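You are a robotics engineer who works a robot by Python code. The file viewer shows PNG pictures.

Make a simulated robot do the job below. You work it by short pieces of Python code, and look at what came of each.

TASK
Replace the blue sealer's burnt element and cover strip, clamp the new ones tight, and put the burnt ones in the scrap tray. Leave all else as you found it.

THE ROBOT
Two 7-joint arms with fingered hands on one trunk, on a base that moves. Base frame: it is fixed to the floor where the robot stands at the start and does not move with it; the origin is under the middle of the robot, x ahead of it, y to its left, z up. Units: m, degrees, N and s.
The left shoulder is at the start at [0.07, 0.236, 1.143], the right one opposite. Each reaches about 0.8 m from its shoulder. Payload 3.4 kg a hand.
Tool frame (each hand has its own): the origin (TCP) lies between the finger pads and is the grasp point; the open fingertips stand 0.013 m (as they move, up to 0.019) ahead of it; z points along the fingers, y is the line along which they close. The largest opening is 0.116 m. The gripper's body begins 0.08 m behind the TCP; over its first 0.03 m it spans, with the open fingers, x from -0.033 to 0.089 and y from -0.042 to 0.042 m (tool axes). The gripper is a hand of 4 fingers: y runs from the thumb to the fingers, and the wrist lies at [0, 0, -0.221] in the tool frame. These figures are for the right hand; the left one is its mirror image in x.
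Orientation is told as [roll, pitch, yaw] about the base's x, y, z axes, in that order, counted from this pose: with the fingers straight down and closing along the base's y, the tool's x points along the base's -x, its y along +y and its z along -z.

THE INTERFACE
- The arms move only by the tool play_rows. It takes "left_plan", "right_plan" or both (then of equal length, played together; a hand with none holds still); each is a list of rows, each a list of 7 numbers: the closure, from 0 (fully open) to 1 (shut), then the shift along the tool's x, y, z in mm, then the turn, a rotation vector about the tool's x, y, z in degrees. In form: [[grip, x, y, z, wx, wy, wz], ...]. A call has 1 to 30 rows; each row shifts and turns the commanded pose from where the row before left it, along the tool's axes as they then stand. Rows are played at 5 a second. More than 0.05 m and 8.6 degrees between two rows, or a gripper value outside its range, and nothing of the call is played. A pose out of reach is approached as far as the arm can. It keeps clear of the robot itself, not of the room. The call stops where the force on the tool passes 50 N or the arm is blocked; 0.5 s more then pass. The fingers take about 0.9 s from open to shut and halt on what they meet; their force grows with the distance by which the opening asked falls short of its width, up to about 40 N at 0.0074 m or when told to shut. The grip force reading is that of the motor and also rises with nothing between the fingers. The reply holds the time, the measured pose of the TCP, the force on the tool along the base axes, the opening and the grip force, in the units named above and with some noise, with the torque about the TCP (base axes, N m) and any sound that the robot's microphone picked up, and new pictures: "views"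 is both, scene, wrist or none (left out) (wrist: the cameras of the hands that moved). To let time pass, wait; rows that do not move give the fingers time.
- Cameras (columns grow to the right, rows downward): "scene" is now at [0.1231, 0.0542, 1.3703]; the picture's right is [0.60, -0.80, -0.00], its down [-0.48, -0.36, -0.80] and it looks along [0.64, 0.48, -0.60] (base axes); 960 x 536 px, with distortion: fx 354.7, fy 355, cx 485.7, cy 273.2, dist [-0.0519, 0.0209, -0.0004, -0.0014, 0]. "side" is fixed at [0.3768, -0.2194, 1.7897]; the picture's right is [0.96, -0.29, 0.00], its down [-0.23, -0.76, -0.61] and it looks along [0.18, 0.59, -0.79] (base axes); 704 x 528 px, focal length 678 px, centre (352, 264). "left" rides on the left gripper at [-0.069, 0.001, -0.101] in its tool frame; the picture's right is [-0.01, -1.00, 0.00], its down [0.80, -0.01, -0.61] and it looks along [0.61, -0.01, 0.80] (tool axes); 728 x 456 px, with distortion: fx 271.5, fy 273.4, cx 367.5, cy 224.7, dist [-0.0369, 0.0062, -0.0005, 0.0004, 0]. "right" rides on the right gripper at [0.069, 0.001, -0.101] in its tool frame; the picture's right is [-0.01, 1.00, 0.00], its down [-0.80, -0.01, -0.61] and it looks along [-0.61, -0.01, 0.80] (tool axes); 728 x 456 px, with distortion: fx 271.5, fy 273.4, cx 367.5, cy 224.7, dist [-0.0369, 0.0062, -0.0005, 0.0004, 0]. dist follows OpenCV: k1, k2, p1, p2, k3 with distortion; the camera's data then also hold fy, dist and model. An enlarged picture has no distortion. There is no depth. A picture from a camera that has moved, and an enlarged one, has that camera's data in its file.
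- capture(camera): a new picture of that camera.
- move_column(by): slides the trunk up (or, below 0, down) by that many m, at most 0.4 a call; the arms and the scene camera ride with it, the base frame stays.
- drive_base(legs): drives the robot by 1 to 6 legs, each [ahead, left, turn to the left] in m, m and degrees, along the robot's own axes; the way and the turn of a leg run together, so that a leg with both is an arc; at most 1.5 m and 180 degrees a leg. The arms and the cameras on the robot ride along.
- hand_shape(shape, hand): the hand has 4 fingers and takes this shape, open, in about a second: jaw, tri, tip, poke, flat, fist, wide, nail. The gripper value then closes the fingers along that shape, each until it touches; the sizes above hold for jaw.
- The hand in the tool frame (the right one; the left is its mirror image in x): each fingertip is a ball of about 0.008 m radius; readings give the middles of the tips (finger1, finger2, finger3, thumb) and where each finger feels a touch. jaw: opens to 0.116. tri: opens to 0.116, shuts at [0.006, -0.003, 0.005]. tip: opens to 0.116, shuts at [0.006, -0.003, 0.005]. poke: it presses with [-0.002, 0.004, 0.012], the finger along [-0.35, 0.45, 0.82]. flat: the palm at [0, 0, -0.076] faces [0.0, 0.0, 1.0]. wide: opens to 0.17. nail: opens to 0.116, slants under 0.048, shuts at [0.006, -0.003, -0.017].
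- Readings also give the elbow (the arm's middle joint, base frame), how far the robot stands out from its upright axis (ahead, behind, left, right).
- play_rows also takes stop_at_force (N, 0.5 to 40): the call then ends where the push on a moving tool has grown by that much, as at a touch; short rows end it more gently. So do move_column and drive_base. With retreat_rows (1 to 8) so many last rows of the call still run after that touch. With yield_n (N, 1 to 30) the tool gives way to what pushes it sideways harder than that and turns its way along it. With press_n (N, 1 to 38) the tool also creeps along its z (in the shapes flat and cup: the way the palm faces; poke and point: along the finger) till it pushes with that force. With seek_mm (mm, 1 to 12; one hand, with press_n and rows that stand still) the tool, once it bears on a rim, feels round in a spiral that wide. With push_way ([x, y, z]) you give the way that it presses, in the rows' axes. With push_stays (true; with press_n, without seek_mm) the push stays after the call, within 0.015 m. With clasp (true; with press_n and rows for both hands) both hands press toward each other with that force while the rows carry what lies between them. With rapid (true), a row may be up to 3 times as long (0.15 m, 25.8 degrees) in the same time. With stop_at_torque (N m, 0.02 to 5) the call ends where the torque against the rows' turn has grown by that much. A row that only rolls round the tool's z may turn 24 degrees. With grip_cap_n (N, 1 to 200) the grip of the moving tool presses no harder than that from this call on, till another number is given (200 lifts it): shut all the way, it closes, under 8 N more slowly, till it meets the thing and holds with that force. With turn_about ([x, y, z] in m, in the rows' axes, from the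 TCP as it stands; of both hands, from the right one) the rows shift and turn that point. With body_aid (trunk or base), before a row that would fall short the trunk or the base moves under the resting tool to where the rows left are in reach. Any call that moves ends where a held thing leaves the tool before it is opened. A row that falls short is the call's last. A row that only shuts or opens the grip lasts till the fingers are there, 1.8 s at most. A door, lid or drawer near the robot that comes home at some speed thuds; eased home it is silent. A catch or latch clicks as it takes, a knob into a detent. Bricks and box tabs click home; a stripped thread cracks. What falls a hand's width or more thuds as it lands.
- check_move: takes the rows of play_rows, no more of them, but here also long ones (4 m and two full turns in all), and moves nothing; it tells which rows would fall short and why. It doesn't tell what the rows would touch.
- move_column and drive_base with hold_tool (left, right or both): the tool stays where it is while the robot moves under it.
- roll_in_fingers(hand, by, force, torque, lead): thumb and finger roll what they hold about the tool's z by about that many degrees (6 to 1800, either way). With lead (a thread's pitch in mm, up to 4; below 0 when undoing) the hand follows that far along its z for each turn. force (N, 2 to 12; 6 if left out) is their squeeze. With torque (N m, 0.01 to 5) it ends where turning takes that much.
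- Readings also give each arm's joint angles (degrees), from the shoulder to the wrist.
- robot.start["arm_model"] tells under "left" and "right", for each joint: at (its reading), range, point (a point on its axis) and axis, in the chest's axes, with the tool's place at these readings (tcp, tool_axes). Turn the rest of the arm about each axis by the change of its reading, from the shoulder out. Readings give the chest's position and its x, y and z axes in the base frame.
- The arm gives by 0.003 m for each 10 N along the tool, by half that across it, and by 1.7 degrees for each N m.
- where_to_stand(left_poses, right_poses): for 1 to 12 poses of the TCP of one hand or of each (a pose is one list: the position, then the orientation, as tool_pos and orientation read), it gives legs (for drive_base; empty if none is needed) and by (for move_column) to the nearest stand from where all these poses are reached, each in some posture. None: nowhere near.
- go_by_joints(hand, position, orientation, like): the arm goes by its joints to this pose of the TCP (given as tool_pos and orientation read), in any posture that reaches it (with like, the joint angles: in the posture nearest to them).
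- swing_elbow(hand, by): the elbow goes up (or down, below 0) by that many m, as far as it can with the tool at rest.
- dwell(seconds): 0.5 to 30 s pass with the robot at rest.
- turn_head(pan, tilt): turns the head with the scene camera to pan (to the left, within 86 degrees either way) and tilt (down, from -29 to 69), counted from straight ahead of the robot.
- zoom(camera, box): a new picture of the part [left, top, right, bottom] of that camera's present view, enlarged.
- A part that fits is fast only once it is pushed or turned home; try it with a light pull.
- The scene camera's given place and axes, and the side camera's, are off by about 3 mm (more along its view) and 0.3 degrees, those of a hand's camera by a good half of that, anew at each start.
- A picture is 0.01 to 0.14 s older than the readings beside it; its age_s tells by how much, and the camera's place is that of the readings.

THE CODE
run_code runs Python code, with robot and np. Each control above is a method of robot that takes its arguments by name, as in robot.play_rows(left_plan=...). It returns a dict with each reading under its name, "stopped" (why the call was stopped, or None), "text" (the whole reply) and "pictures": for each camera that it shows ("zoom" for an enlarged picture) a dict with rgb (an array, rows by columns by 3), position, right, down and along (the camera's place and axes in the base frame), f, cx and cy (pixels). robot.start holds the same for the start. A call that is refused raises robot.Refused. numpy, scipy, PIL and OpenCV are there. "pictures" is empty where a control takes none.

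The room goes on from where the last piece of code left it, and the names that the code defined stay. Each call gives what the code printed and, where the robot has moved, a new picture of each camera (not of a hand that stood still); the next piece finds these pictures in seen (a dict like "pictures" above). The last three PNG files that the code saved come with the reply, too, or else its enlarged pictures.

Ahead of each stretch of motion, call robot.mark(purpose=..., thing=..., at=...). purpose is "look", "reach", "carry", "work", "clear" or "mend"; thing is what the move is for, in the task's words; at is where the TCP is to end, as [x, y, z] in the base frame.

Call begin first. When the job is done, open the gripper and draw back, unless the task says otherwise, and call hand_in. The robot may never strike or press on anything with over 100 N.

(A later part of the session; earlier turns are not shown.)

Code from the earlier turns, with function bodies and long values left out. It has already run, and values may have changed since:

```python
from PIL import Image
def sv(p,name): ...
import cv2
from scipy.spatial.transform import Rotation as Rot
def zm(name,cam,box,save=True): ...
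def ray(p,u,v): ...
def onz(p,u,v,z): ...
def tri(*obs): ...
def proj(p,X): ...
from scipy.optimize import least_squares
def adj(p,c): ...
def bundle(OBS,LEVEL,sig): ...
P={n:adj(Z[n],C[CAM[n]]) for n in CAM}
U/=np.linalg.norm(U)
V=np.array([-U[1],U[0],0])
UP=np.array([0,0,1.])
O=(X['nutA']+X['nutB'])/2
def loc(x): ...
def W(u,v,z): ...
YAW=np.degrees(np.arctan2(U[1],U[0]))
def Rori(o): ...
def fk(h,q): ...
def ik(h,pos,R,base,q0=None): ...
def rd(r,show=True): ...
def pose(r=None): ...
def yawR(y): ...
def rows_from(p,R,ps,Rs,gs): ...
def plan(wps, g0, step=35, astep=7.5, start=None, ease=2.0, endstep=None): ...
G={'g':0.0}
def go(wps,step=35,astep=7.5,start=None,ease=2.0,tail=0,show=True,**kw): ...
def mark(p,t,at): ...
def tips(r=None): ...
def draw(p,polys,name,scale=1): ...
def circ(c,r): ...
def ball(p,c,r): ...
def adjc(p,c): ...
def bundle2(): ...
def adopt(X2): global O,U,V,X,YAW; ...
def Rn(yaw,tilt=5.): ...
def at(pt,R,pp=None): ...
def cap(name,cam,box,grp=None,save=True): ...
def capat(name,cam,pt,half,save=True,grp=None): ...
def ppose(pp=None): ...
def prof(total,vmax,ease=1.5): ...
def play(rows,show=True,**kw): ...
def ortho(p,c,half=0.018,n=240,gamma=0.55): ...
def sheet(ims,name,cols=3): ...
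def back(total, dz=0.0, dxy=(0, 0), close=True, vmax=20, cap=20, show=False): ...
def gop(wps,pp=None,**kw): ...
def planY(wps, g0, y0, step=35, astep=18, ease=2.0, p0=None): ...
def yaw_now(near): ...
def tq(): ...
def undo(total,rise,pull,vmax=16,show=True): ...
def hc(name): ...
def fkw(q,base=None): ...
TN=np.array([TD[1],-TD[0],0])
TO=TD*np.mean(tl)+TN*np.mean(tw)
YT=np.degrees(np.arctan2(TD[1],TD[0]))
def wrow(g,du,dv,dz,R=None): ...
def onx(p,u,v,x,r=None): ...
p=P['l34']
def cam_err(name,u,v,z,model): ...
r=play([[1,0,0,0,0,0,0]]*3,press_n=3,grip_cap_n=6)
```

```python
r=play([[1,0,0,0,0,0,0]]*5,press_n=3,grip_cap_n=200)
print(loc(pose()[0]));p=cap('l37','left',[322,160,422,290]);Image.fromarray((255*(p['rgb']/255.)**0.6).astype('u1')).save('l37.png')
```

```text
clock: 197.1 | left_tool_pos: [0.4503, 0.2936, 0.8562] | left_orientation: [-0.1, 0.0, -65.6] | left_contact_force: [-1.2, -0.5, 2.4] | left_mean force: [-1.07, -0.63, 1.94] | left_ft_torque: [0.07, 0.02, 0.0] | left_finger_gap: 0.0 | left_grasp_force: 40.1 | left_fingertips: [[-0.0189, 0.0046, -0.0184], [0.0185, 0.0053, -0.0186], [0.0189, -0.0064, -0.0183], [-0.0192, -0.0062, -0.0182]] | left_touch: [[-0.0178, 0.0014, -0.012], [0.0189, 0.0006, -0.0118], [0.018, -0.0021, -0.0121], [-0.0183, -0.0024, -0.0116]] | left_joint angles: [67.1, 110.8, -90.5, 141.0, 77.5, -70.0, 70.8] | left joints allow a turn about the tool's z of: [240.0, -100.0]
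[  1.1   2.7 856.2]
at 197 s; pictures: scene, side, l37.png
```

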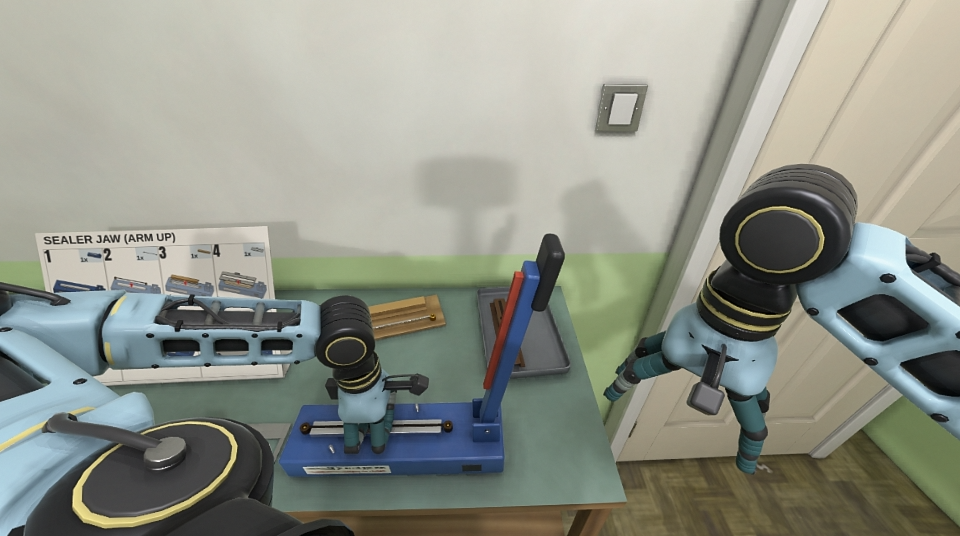

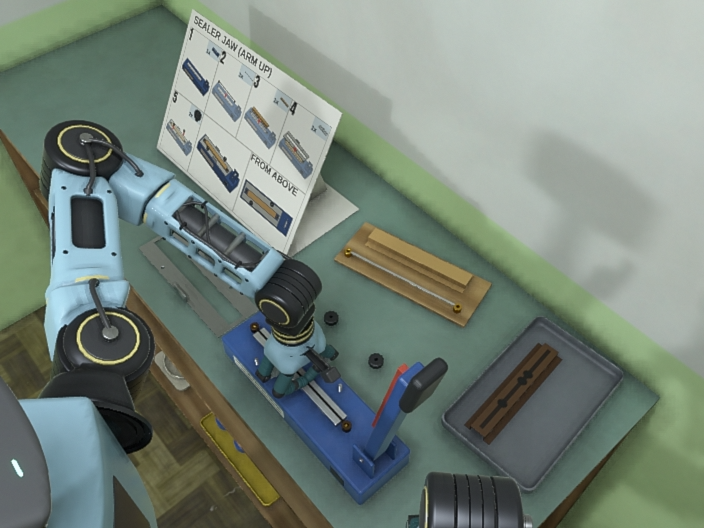

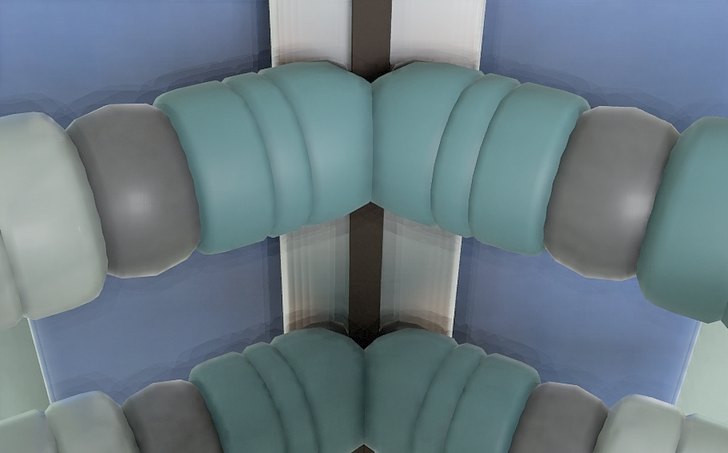

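```python
mark('carry','burnt element',TO+TN*0.025+UP*0.806)
r=play([[1,0,0,-x,0,0,0] for x in(2,3,4,5,5,4)])
print(loc(pose()[0]));p=cap('l37','left',[272,130,472,370]);Image.fromarray((255*(p['rgb']/255.)**0.6).astype('u1')).save('l37.png')
q=cap('s37','scene',[285,370,475,476]);d=cap('d37','side',[225,295,395,440])
```

```text
clock: 198.8 | left_tool_pos: [0.4491, 0.2921, 0.8781] | left_orientation: [-0.1, -0.1, -65.6] | left_contact_force: [0.2, 0.9, 0.6] | left_ft_torque: [-0.02, -0.02, 0.0] | left_finger_gap: 0.0 | left_grasp_force: 39.5 | left_fingertips: [[-0.0189, 0.0046, -0.0184], [0.0185, 0.0053, -0.0186], [0.0189, -0.0064, -0.0183], [-0.0192, -0.0062, -0.0182]] | left_touch: [[-0.0198, 0.0015, -0.0118], [0.0191, 0.0008, -0.0119], [0.0187, -0.0009, -0.0119], [-0.018, -0.0017, -0.0123]] | left_joint angles: [68.6, 112.7, -87.1, 142.6, 81.3, -73.2, 69.8] | left joints allow a turn about the tool's z of: [240.0, -100.0]
[  2.    1.  878.1]
at 199 s; pictures: scene, left, side, l37.png, s37.png, d37.png
```

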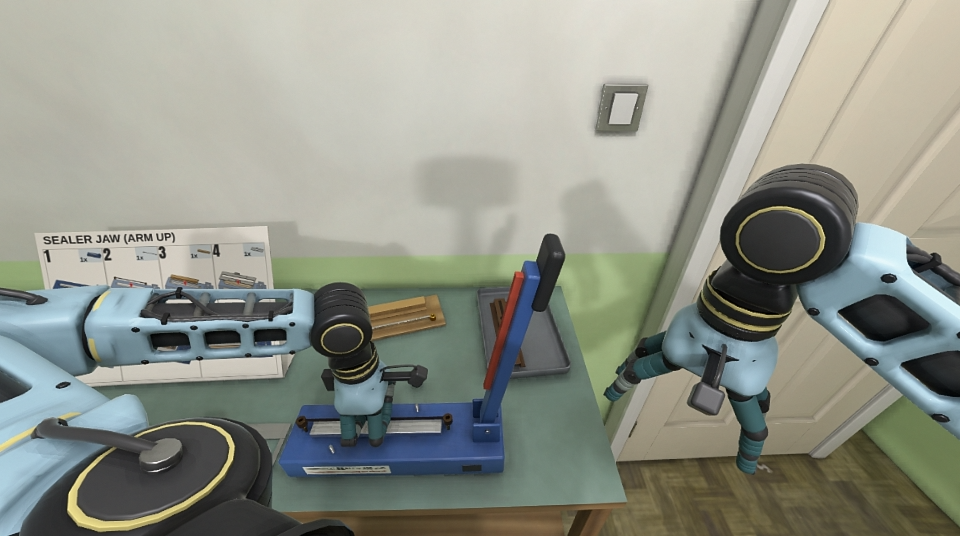

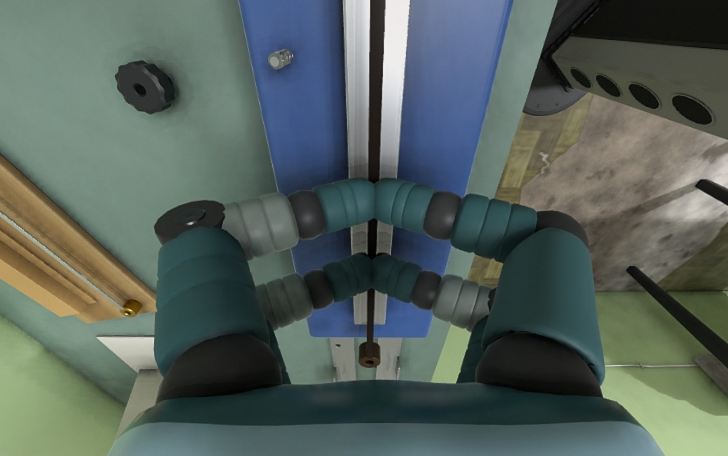

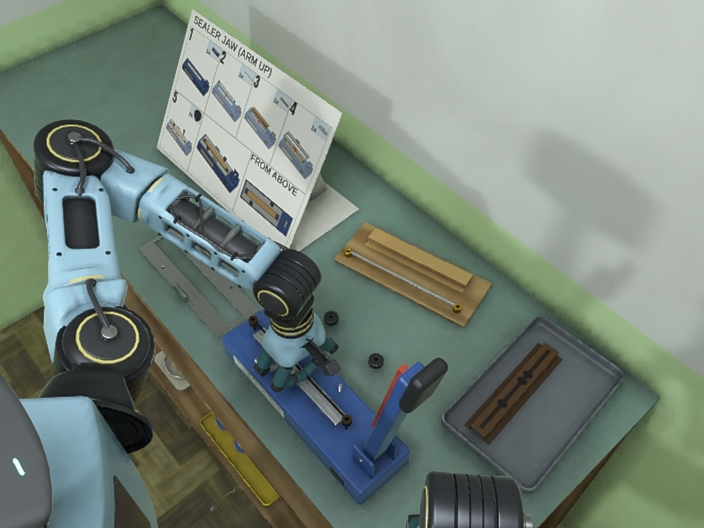

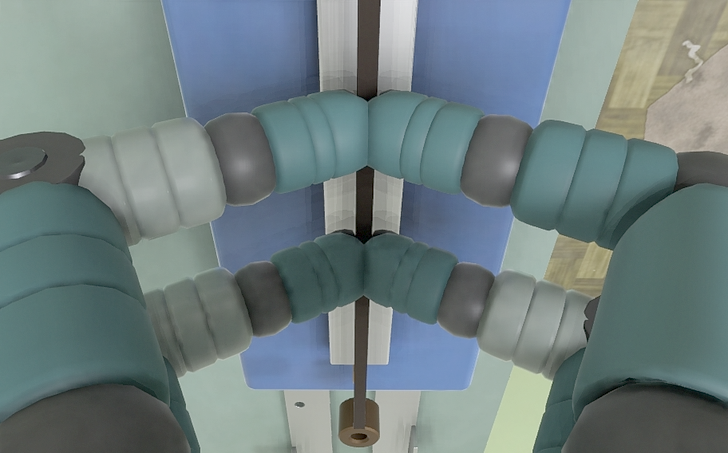

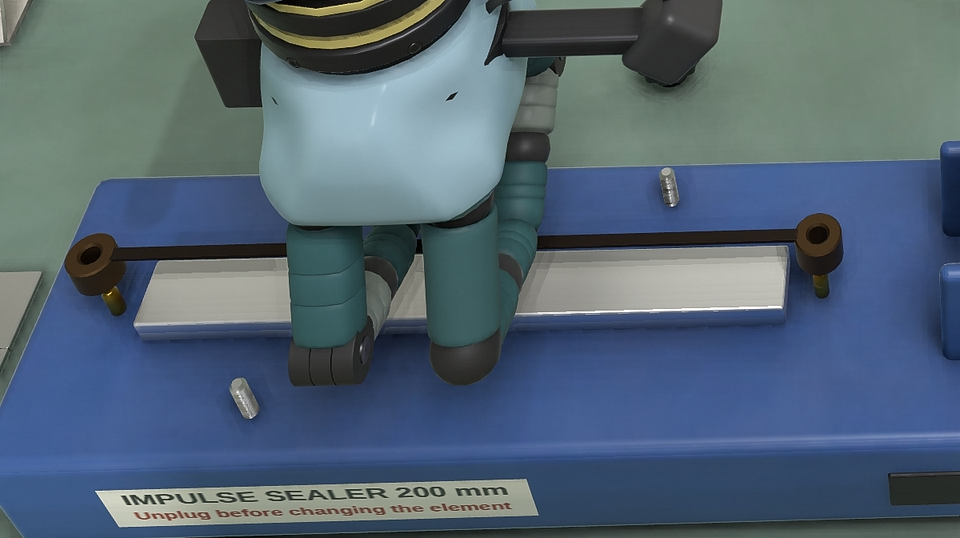

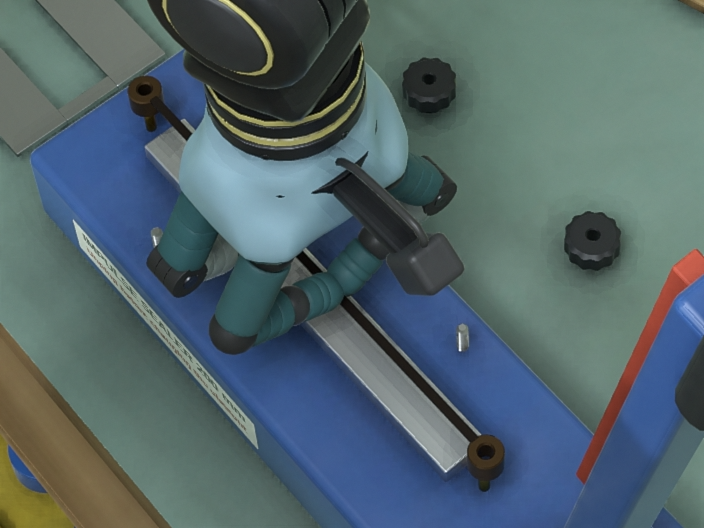

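```python
NP=np.array([0,0,-0.012])
def Rr(yaw,roll): return yawR(yaw)@Rot.from_euler('x',roll,degrees=True).as_matrix()
pt=TO+TN*0.018+UP*0.815
for s in(9,-9): print(s,loc(at(pt,Rr(YT,s),NP)-Rr(YT,s)[:,2]*0.2214))
sg=9 if loc(-Rr(YT,9)[:,2]+O)[0]<0 else -9
RT=Rr(YT,sg);p,R=pose()
wps=[(p+UP*0.02+V*0.012,R,1),(W(25,150,910),yawR(-12),1),(at(pt+UP*0.06,RT,NP),RT,1),(at(pt+UP*0.006,RT,NP),RT,1)]
rows=plan(wps,1,step=30,astep=7.5,ease=3);print(len(rows),robot.check_move(left_plan=rows)['text'])
q_,er,pts=ik('left',at(pt,RT,NP),RT,(0.105,-0.007,-14.1,1.14),[76,38,-75,50,77,-88,143]);print(np.round(q_),er,loc(pts[3]))
```

```text
9 [ 240.5  270.2 1021.8]
-9 [ 305.8  275.7 1021.8]
22 every row is in reach
left fingertips at the last pose, as now bent (base frame): [[0.823, 0.172, 0.826], [0.789, 0.154, 0.826], [0.795, 0.144, 0.827], [0.828, 0.163, 0.827]]
[ 74.  26. -75.  27.  83. -75. 132.] 0.0002141395364599262 [  74.6   20.4 1076.7]
at 199 s; pictures: scene, side
```

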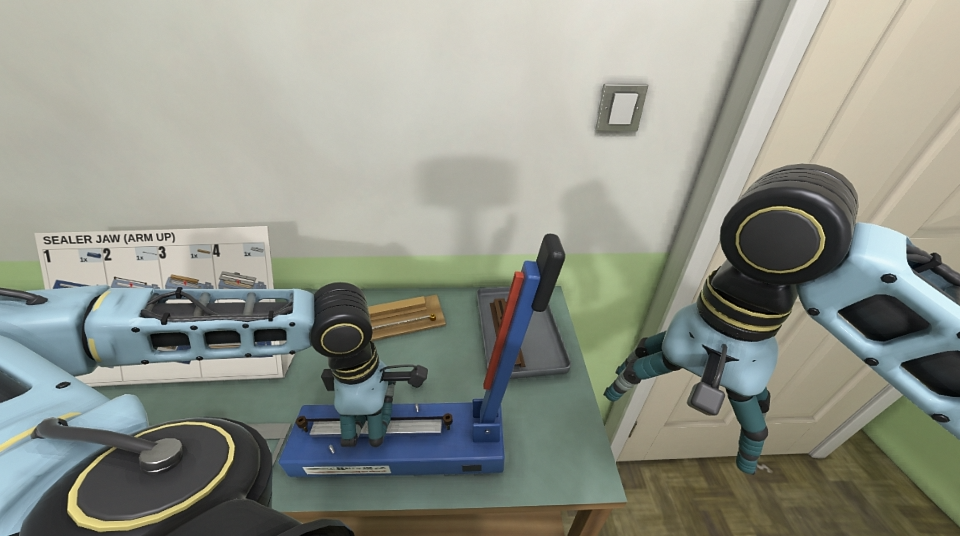

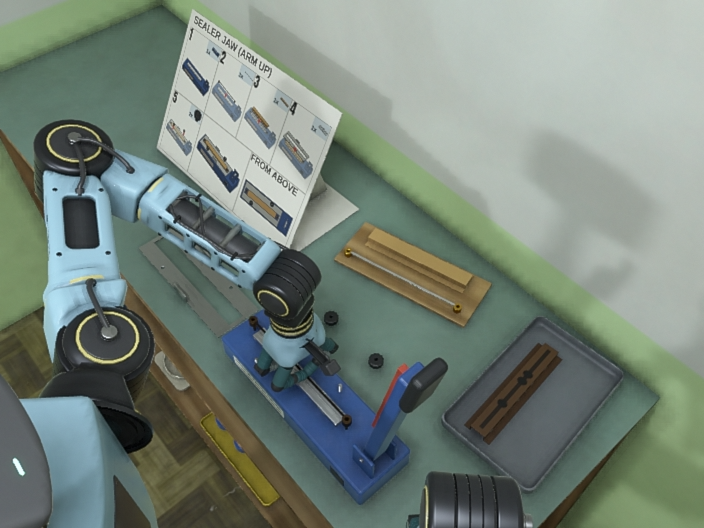

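```python
mark('carry','burnt element',at(pt,RT,NP))
r=go(wps,step=30,astep=7.5,ease=3)
print(loc(ppose(NP)[0]),loc(r['left_elbow']),r['chest position'])
d=cap('d38','side',[420,290,650,500])
```

```text
clock: 203.9 | left_tool_pos: [0.8122, 0.1564, 0.8074] | left_orientation: [-8.9, 0.2, 29.2] | left_contact_force: [-0.6, -0.2, 0.3] | left_ft_torque: [-0.01, 0.02, 0.0] | left_finger_gap: 0.0 | left_grasp_force: 39.8 | left_fingertips: [[-0.0187, 0.003, -0.0201], [0.0196, 0.0051, -0.0171], [0.0195, -0.0032, -0.0215], [-0.0196, -0.002, -0.0206]] | left_joint angles: [73.1, 23.5, -74.2, 23.1, 82.8, -73.3, 130.3] | left joints allow a turn about the tool's z of: [300.0, -50.0] | heard: thud
[273.8 275.5 819.3] [  84.1   15.2 1096.2] [0.1095, -0.0069, 1.1633]
at 204 s; pictures: scene, left, side, d38.png
```

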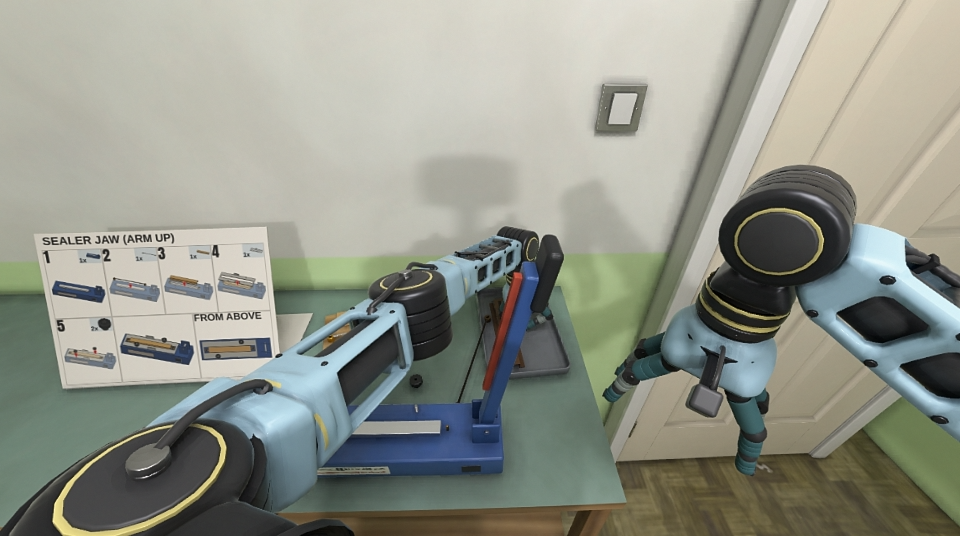

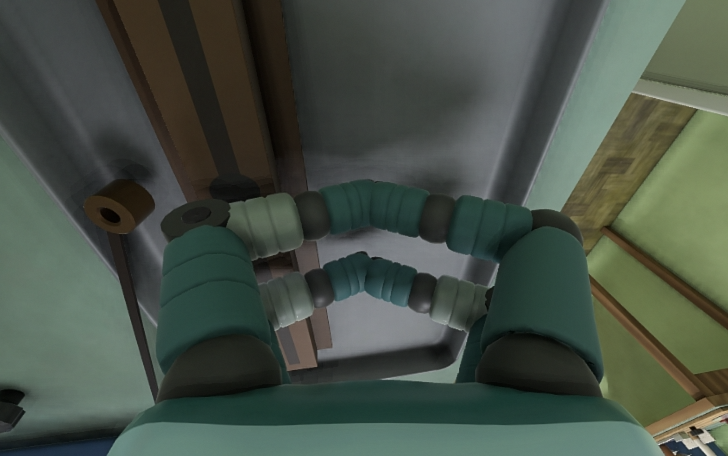

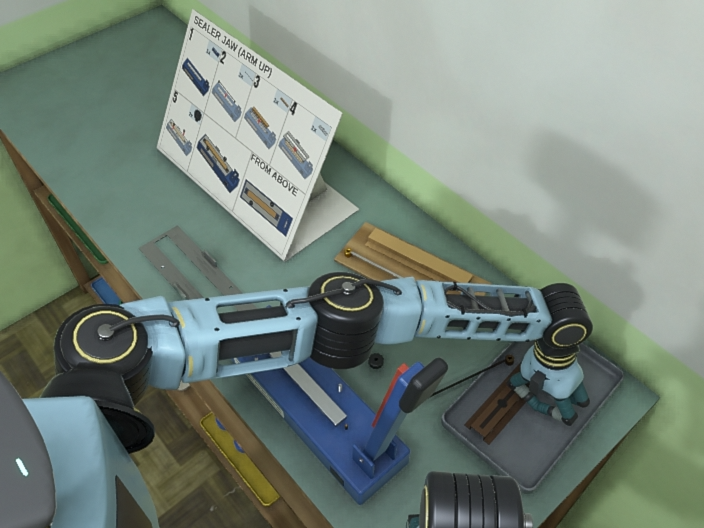

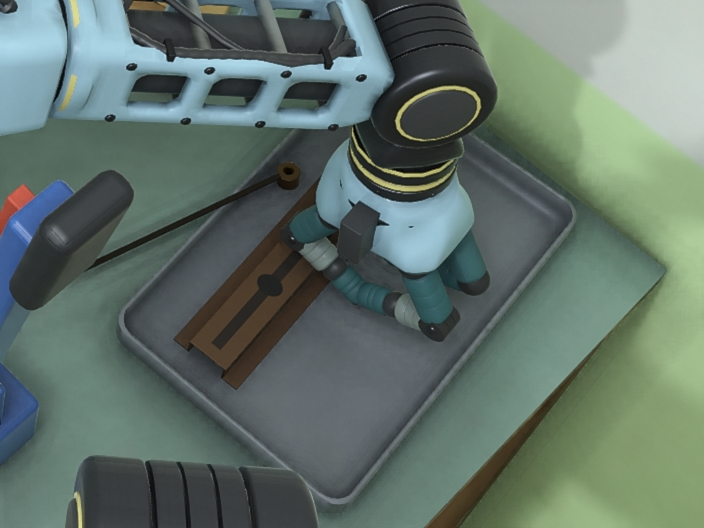

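```python
q=cap('s38','scene',[400,310,580,420]);d=cap('d39','side',[400,330,540,435]);p=cap('l38','left',[0,150,330,456],save=False);Image.fromarray((255*(p['rgb']/255.)**0.6).astype('u1')).save('l38.png')
```

```text
at 204 s; pictures: s38.png, d39.png, l38.png
```

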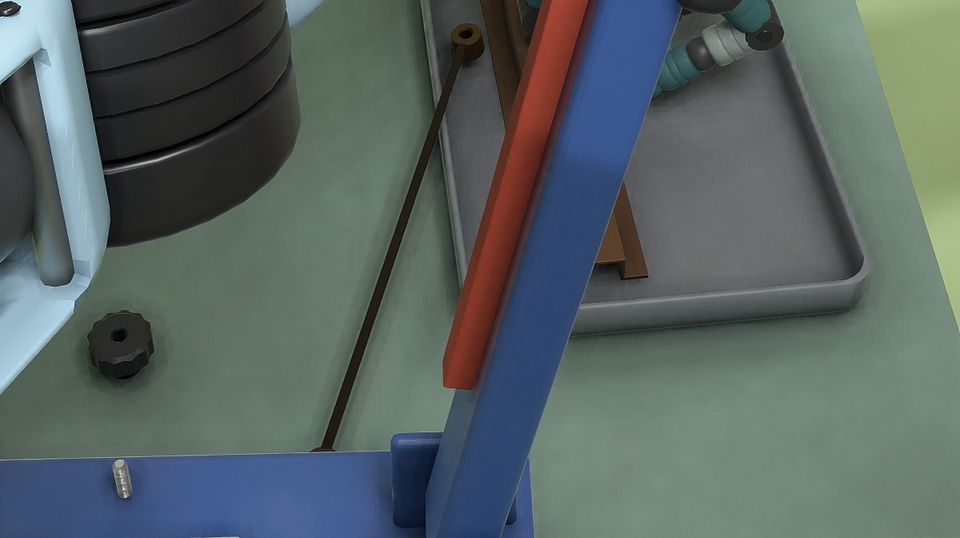

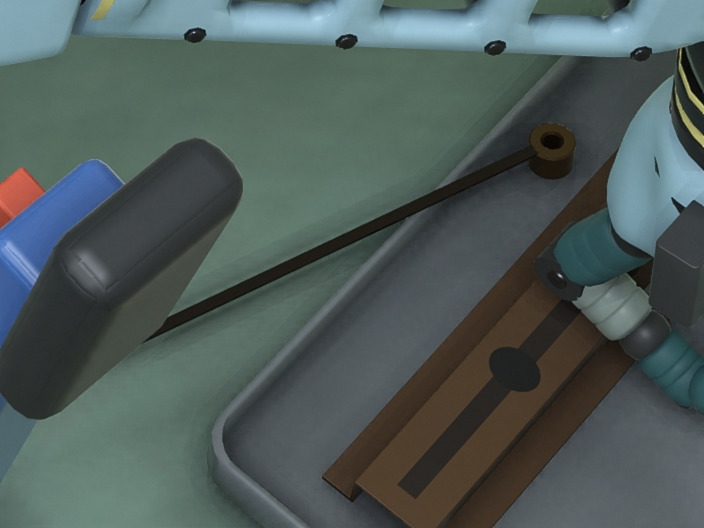

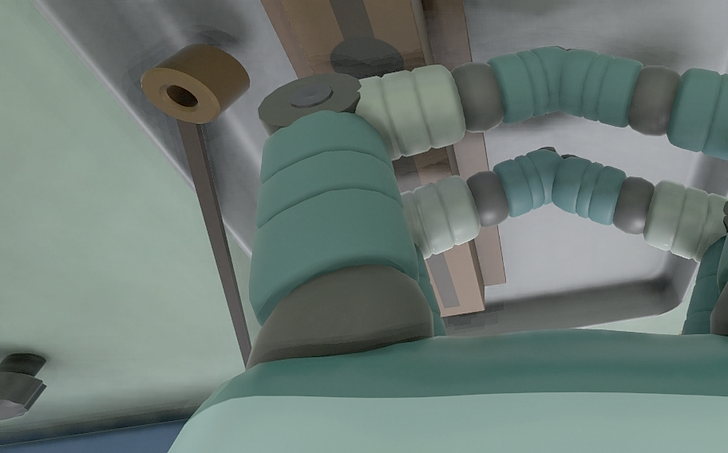

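```python
q=P['s38'];d=P['d39'];p=P['l38']
ef,e=tri((q,466,34),(d,552,141),(p,182,95));print(loc(ef),e)
def plane(pic,a,b):
    o,d1=ray(pic,*a);_,d2=ray(pic,*b);n=np.cross(d1,d2);return n/np.linalg.norm(n),o
pl=[plane(q,(461,50),(327,448)),plane(d,(532,151),(160,327)),plane(p,(190,128),(248,360))]
A=np.array([n for n,o in pl]);dirn=np.linalg.svd(A)[2][-1];dirn*=np.sign(dirn@V);print('dir',dirn@U,dirn@V,dirn[2],[np.round((ef-o)@n*1000,1) for n,o in pl])
en=ef-dirn*0.2255;print('near eyelet',loc(en),'mid',loc((ef+en)/2),proj(q,en))
en2=onz(q,323,460,0.8118);print(loc(en2),np.linalg.norm(en2-ef))
```

```text
[185.5 288.9 826.7] [np.float64(0.4), np.float64(0.2), np.float64(0.3)]
dir 0.26651275139613545 0.9629622910888371 0.04092162367501013 [np.float64(0.5), np.float64(0.1), np.float64(-0.3)]
near eyelet [125.4  71.8 817.4] mid [155.5 180.3 822. ] [324.0389 454.4862]
[124.7  73.1 811.8] 0.2246969851715608
at 204 s; pictures: none, as the robot has not moved
```

```python
en=onz(q,323.5,459,0.812);de=(ef-en)/np.linalg.norm(ef-en);em=(ef+en)/2
YO=np.degrees(np.arctan2(de[1],de[0]));SL=np.degrees(np.arcsin(de[2]));print(YO,SL)
RO=Rn(YO,-SL);TP=np.array([0,0,0.004]);pg=em-de*0.042-UP*0.0007
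mark('mend','burnt element',at(pg,RO,TP))
p,R=pose()
r=go([(p+UP*0.05-U*0.01,R,0.8),(at(pg+UP*0.065,RO,TP),RO,0.0)],step=35,ease=2,show=False)
r=rd(robot.hand_shape(shape='tip',hand='left'),False);G['g']=0
r=go([(at(pg+UP*0.035,RO,TP),RO,0.8),(at(pg+UP*0.022,RO,TP),RO,0.88)],step=9,ease=1.5)
print(loc(ppose(TP)[0]),loc(pg),loc(r['left_elbow']))
p=cap('l39','left',[212,40,532,330],save=False);q=cap('s39','scene',[420,325,530,405],save=False);d=cap('d40','side',[400,330,540,435],save=False)
for pp_,n in((p,'a.png'),(q,'b.png'),(d,'c.png')): draw(pp_,[([en+(ef-en)*t for t in np.linspace(0,1,12)],'red'),(circ(ef,.007),'red'),(circ(en,.007),'red')],n)
```

```text
8.69897069770246 3.7442524615773505
clock: 209.2 | left_tool_pos: [0.6354, 0.2192, 0.8444] | left_orientation: [0.2, -4.0, 8.8] | left_contact_force: [-0.9, -0.7, 0.0] | left_ft_torque: [0.0, -0.02, -0.02] | left_finger_gap: 0.0152 | left_grasp_force: 0.0 | left_fingertips: [[-0.0184, 0.0155, 0.0055], [0.019, 0.0152, 0.0049], [0.0191, -0.0148, 0.0034], [-0.0183, -0.014, 0.0047]] | left_joint angles: [70.6, 71.0, -83.7, 105.0, 77.1, -78.0, 148.0] | left joints allow a turn about the tool's z of: [320.0, -20.0]
[145.4 140.8 840.4] [143.9 140.8 815.9] [-134.9    5.3 1123.6]
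at 209 s; pictures: scene, left, side, a.png, b.png, c.png
```

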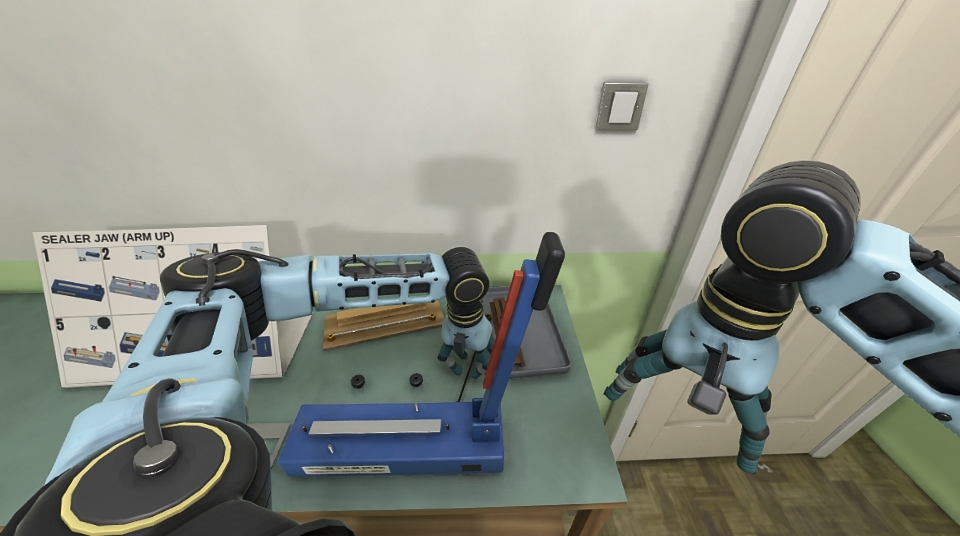

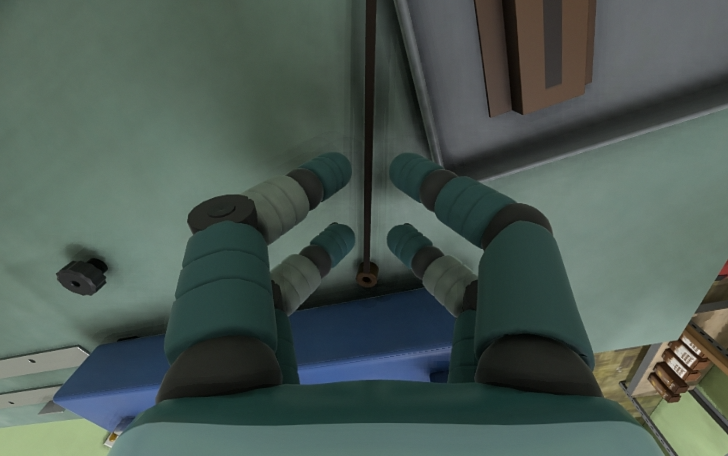

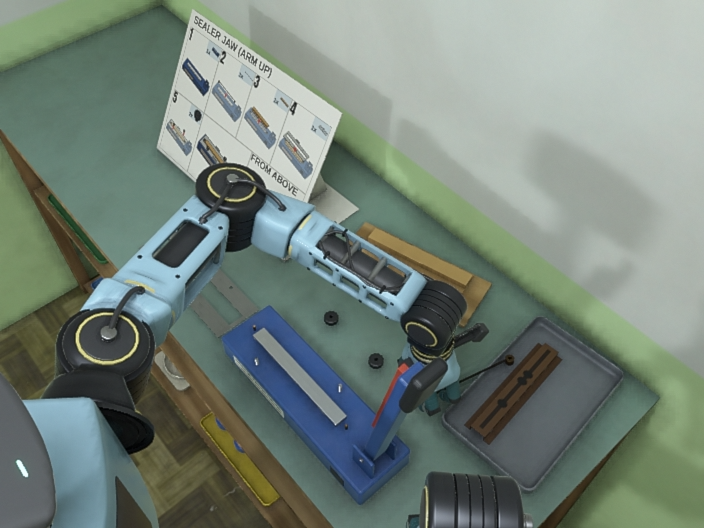

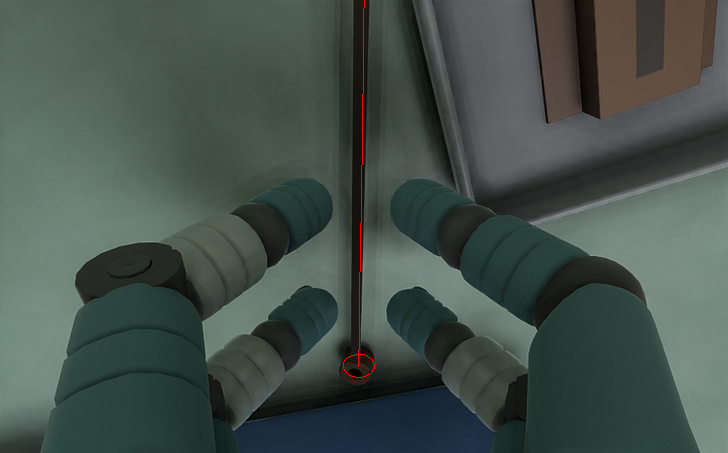

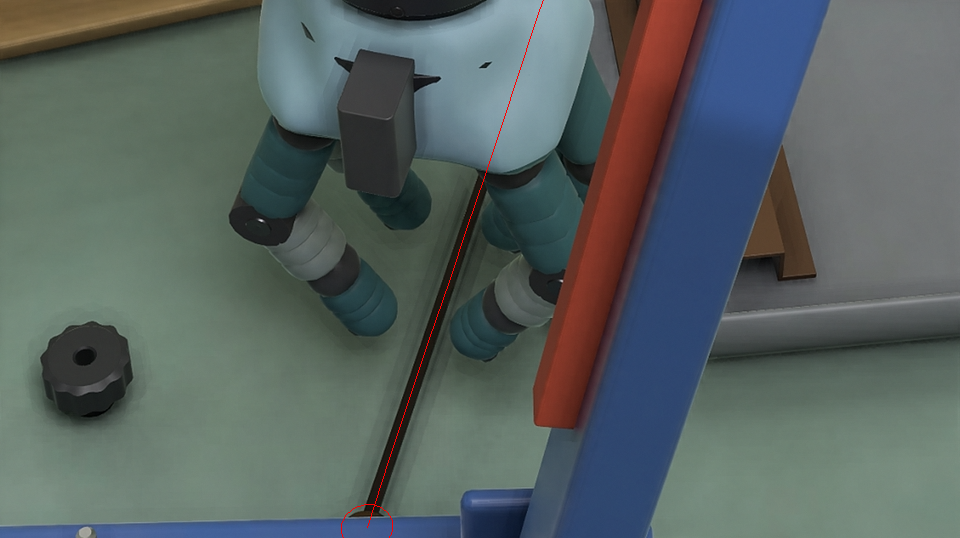

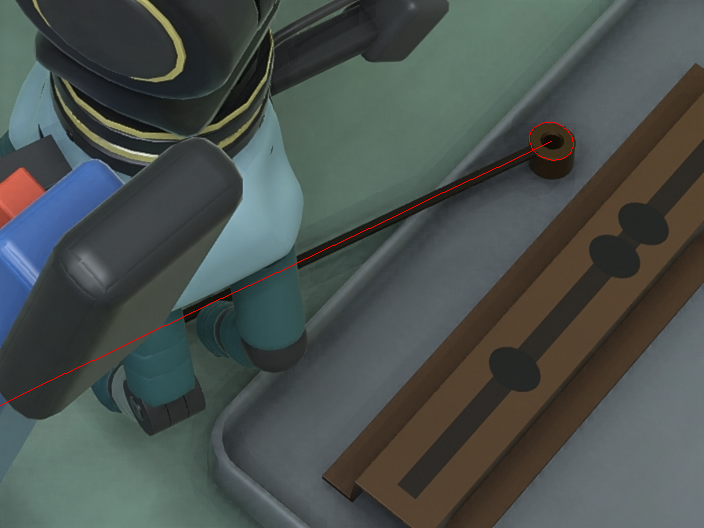

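```python
o,dd=ray(P['l39'],356,372.5);b=(o-ef)@dd;c=(o-ef)@(o-ef)-0.2255**2;en=o+dd*(-b+np.sqrt(b*b-c));print('near eyelet',loc(en))
de=(ef-en)/np.linalg.norm(ef-en);SL=np.degrees(np.arcsin(de[2]));pg=(ef+en)/2-de*0.042-UP*0.0007;print(SL,loc(pg))
RO=Rn(YO,-SL)
r=gop([(pg,RO,0.92)],pp=TP,step=8,ease=1.5)
print(loc(ppose(TP)[0]));cap('l40','left',[282,130,462,270])
r=play([[1,0,0,0,0,0,0]]*3,grip_cap_n=10);cap('l41','left',[282,130,462,290]);
```

```text
near eyelet [123.5  72.5 814.6]
3.051712420585534 [142.9 140.4 817.7]
clock: 210.8 | left_tool_pos: [0.6344, 0.2211, 0.8211] | left_orientation: [-0.1, -2.7, 8.3] | left_contact_force: [-1.2, 0.7, 0.3] | left_ft_torque: [0.01, -0.01, 0.03] | left_finger_gap: 0.0106 | left_grasp_force: 0.2 | left_fingertips: [[-0.0192, 0.0127, 0.0053], [0.0184, 0.0131, 0.0043], [0.0185, -0.0126, 0.004], [-0.0193, -0.0137, 0.0052]] | left_joint angles: [68.1, 69.9, -84.5, 102.4, 76.9, -75.2, 146.2] | left joints allow a turn about the tool's z of: [320.0, -20.0]
[143.3 140.6 817.1]
clock: 211.7 | left_tool_pos: [0.6346, 0.2213, 0.821] | left_orientation: [-0.1, -2.7, 8.3] | left_contact_force: [0.1, 0.0, -0.1] | left_mean force: [-0.16, -0.24, -0.08] | left_ft_torque: [0.0, -0.02, 0.02] | left_finger_gap: 0.0002 | left_grasp_force: 9.9 | left_fingertips: [[-0.0192, 0.0045, 0.0025], [0.0185, 0.0049, 0.0033], [0.019, -0.0054, 0.0026], [-0.0189, -0.0045, 0.0026]] | left_joint angles: [68.1, 69.9, -84.5, 102.4, 76.9, -75.2, 146.2] | left joints allow a turn about the tool's z of: [320.0, -20.0]
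at 212 s; pictures: scene, left, side, l40.png, l41.png
```

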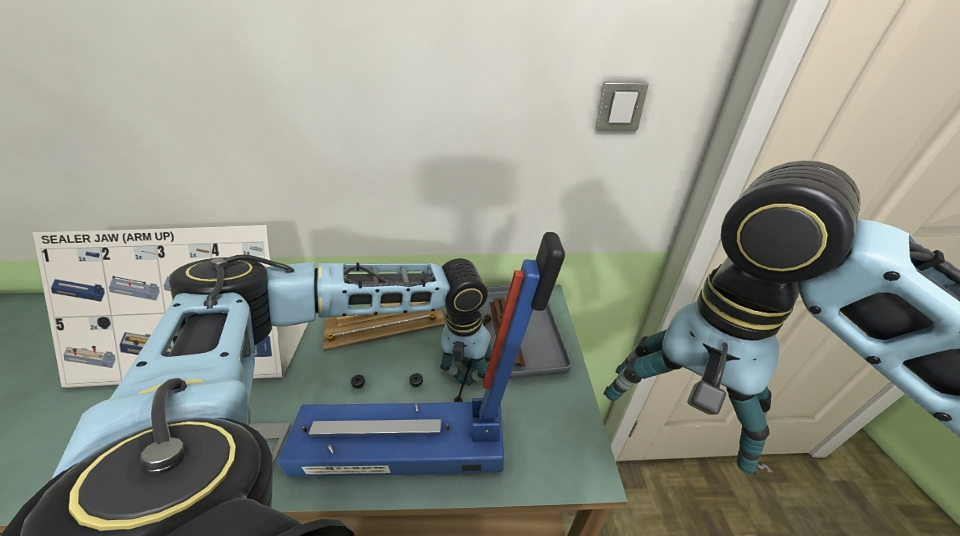

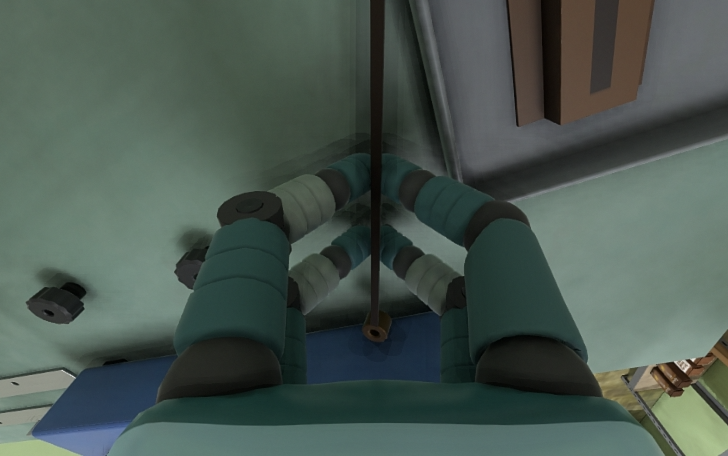

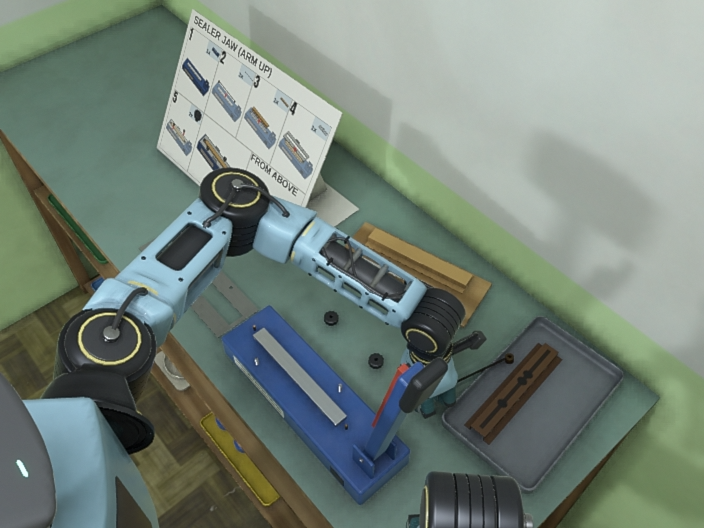

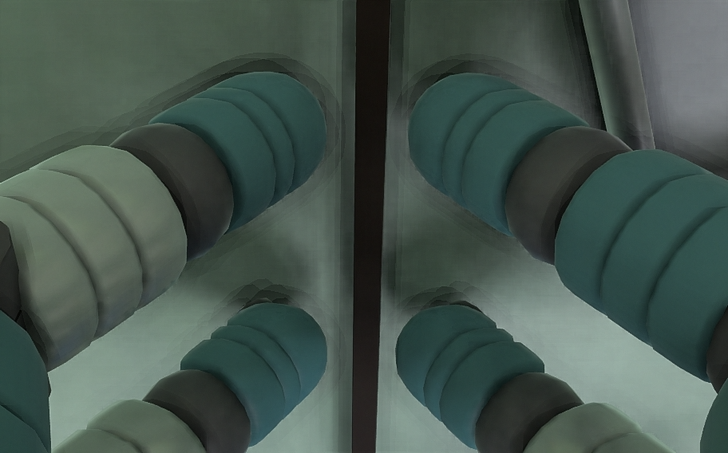

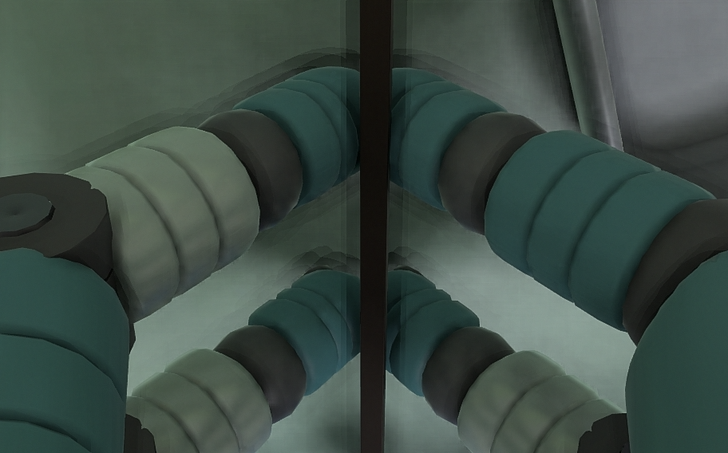

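```python
r=play([[0.9,0,0,0,0,0,0]],show=False);cap('l41','left',[212,40,532,330],save=False)
p,R=pose()
r=go([(p+UP*0.032+de*0.012,R,0.3)],step=14,ease=1.5,show=False)
r=rd(robot.hand_shape(shape='nail',hand='left'),False);G['g']=0
r=play([[0.92,0,0,0,0,0,0]])
p=cap('l42','left',[212,0,532,330]);q=cap('s42','scene',[420,310,540,410]);d=cap('d42','side',[400,330,540,435])
```

```text
clock: 217.4 | left_tool_pos: [0.6454, 0.223, 0.853] | left_orientation: [-0.1, -2.7, 8.3] | left_contact_force: [-0.1, 0.7, -0.1] | left_mean force: [-0.02, -0.05, 0.07] | left_ft_torque: [-0.03, 0.03, -0.04] | left_finger_gap: 0.0093 | left_grasp_force: 0.1 | left_fingertips: [[-0.0193, 0.0115, -0.0176], [0.0181, 0.0123, -0.018], [0.0188, -0.0133, -0.0184], [-0.0189, -0.0122, -0.0175]] | left_joint angles: [70.9, 69.9, -81.9, 101.5, 79.3, -79.8, 144.5] | left joints allow a turn about the tool's z of: [310.0, -20.0]
at 217 s; pictures: scene, left, side, l42.png, s42.png, d42.png
```

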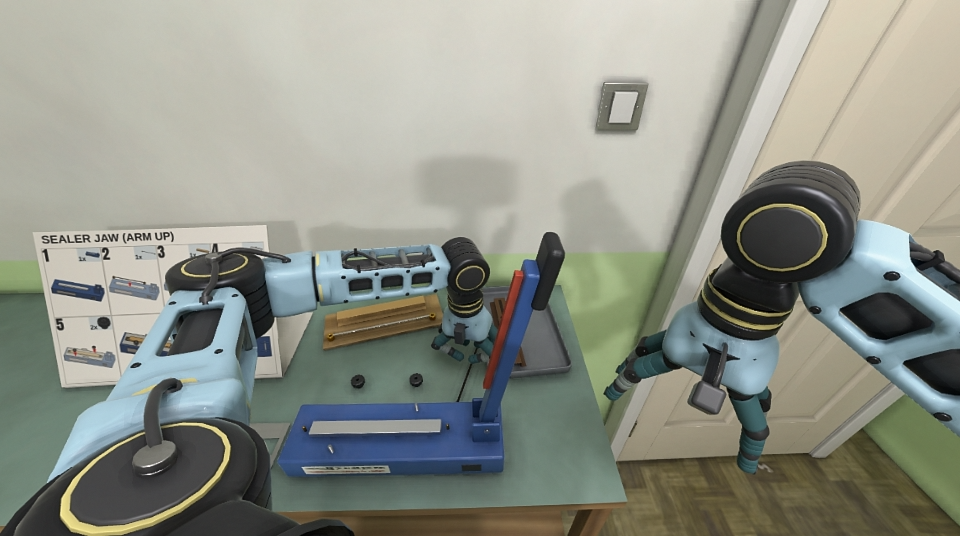

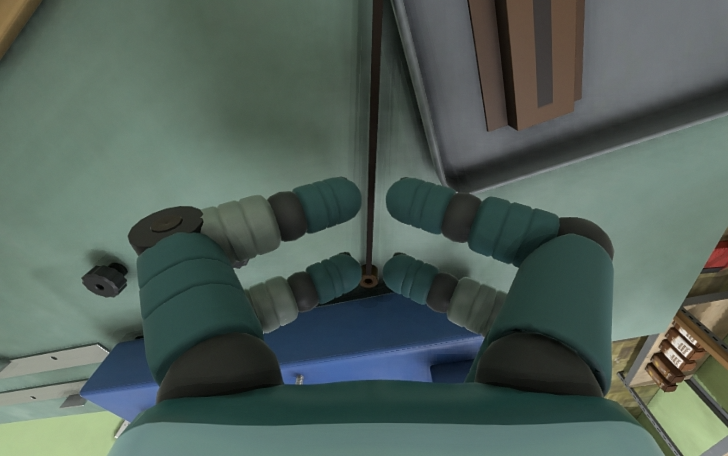

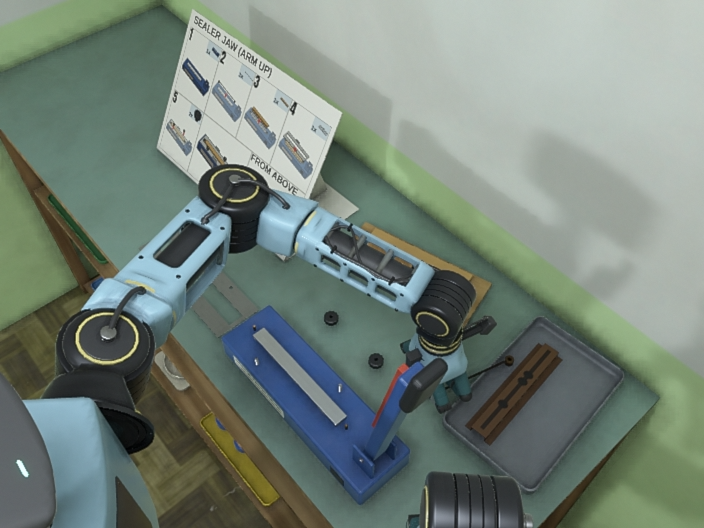

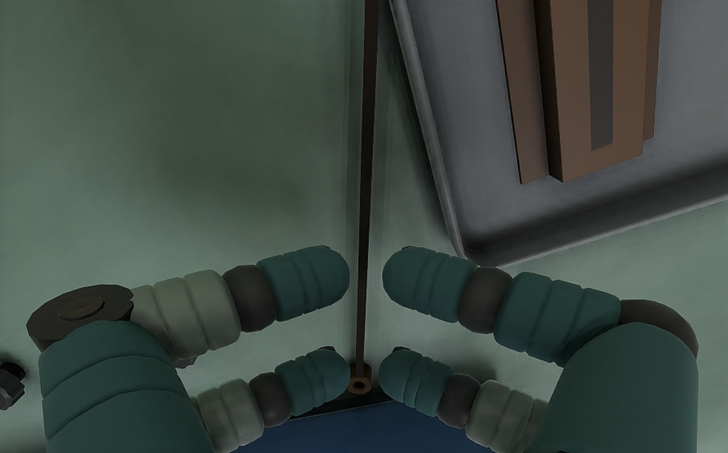

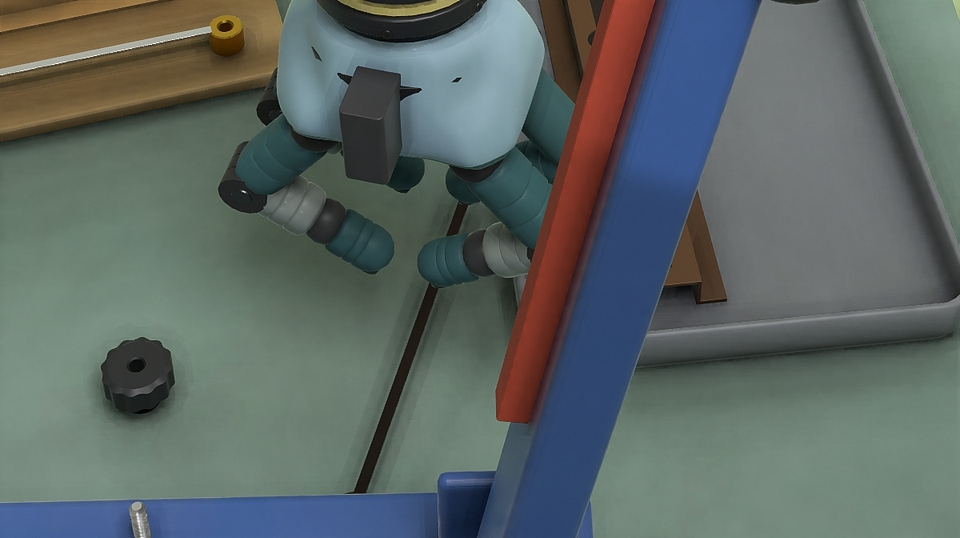

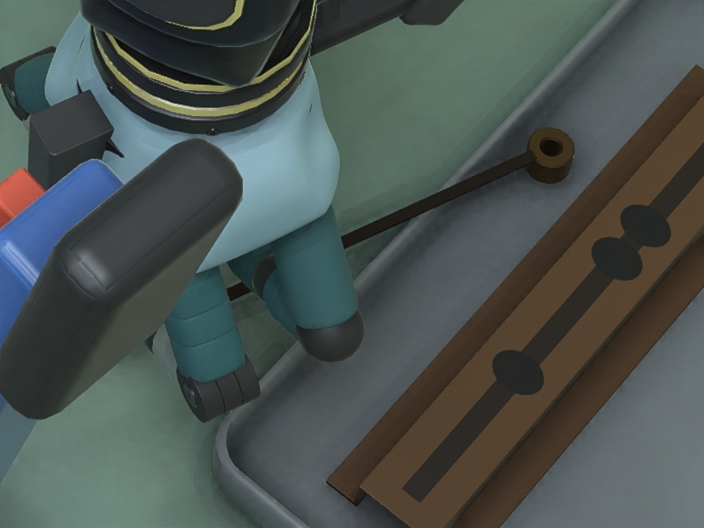

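```python
p=P['l42'];q=P['s42'];d=P['d42']
def ribbon_pts(pic,a,b,n=14,w=14,dark=True):
    g=cv2.GaussianBlur(pic['rgb'].astype('f4'),(0,0),0.8);g=g[...,1];a=np.array(a,float);b=np.array(b,float);t=(b-a)/np.linalg.norm(b-a);nn=np.array([-t[1],t[0]]);out=[]
    for s in np.linspace(0,1,n):
        c=a+(b-a)*s;k=np.arange(-w,w+.01,.25);xy=c+k[:,None]*nn;v=cv2.remap(g,xy[:,0].astype('f4')[None],xy[:,1].astype('f4')[None],cv2.INTER_LINEAR)[0];dv=np.gradient(v)*(1 if dark else -1)
        out.append(c+nn*(k[np.argmin(dv)]+k[np.argmax(dv)])/2)
    out=np.array(out);m=out.mean(0);t2=np.linalg.svd(out-m)[2][0];rs=(out-m)@np.array([-t2[1],t2[0]])
    return m+t2*((a-m)@t2),m+t2*((b-m)@t2),rs.std()
L=[ribbon_pts(p,(371,20),(360,350)),ribbon_pts(q,(428,300),(363,485)),ribbon_pts(d,(525,160),(350,238))];print(L)
pl=[plane(pic,l[0],l[1]) for pic,l in zip((p,q,d),L)]
A=np.array([n for n,o in pl]);dirn=np.linalg.svd(A)[2][-1];dirn*=np.sign(dirn@V)
x0=np.linalg.lstsq(np.vstack([A,dirn]),np.r_[[n@o for n,o in pl],dirn@W(146,152,818)],rcond=None)[0];print(loc(x0),[round((x0-o)@n*1000,2) for n,o in pl],np.degrees(np.arcsin(dirn[2])),np.degrees(np.arctan2(dirn[1],dirn[0])))
def near_ray(pic,u,v):
    o,dd=ray(pic,u,v);t=np.linalg.lstsq(np.c_[dirn,-dd],o-x0,rcond=None)[0];return x0+dirn*t[0]
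ef=near_ray(d,551,147);en=near_ray(p,359,385);print(loc(ef),loc(en),np.linalg.norm(ef-en))
```

```text
[(array([371.0036,  20.0001]), array([359.6752, 349.9888]), np.float64(0.14773598174389932)), (array([427.963 , 299.9868]), array([362.028 , 484.6529]), np.float64(0.1052707805379638)), (array([523.6732, 157.2124]), array([350.7284, 239.5303]), np.float64(1.915072163734548))]
[146.8 151.9 816.7] [np.float64(0.24), np.float64(-0.72), np.float64(0.49)] 6.022209328878807 7.452903865073153
[187.3 284.8 831.4] [120.8  66.7 807.3] 0.2292836343045632
at 217 s; pictures: none, as the robot has not moved
```

```python
Ld=ribbon_pts(d,(420,206),(352,238),n=8,w=12);print(Ld)
def res(x):
    a,b=x[:3]/1000,x[3:]/1000;r=[(np.linalg.norm(a-b)-0.2255)/0.0003]
    r+=list(proj(d,a)-[551,147])+list((proj(p,b)-[359.3,385])/0.7)
    for pic,l in((p,L[0]),(q,L[1]),(d,Ld)):
        pa_,pb_=proj(pic,a+(b-a)*0.35),proj(pic,b);t=(pb_-pa_)/np.linalg.norm(pb_-pa_);nn=np.array([-t[1],t[0]])
        r+=[(l[0]-pa_)@nn,(l[1]-pa_)@nn]
    return np.array(r)
s=least_squares(res,np.r_[ef,en]*1000);ef,en=s.x[:3]/1000,s.x[3:]/1000;print(loc(ef),loc(en),np.round(s.fun,1))
de=(ef-en)/np.linalg.norm(ef-en);SL=np.degrees(np.arcsin(de[2]));YO=np.degrees(np.arctan2(de[1],de[0]));pg=(ef+en)/2-de*0.028;print(SL,YO,loc(pg))
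```

```text
(array([420.3045, 206.6625]), array([352.0217, 238.0473]), np.float64(0.08530606713829568))
[187.5 285.9 829.1] [122.2  70.8 811.9] [-0.3  0.3 -0.3 -1.5  0.6 -0.5 -0.2  1.   1.1  0.2  0.1]
4.391495159048429 7.536930741863384 [146.8 151.6 818.4]
at 217 s; pictures: none, as the robot has not moved
```

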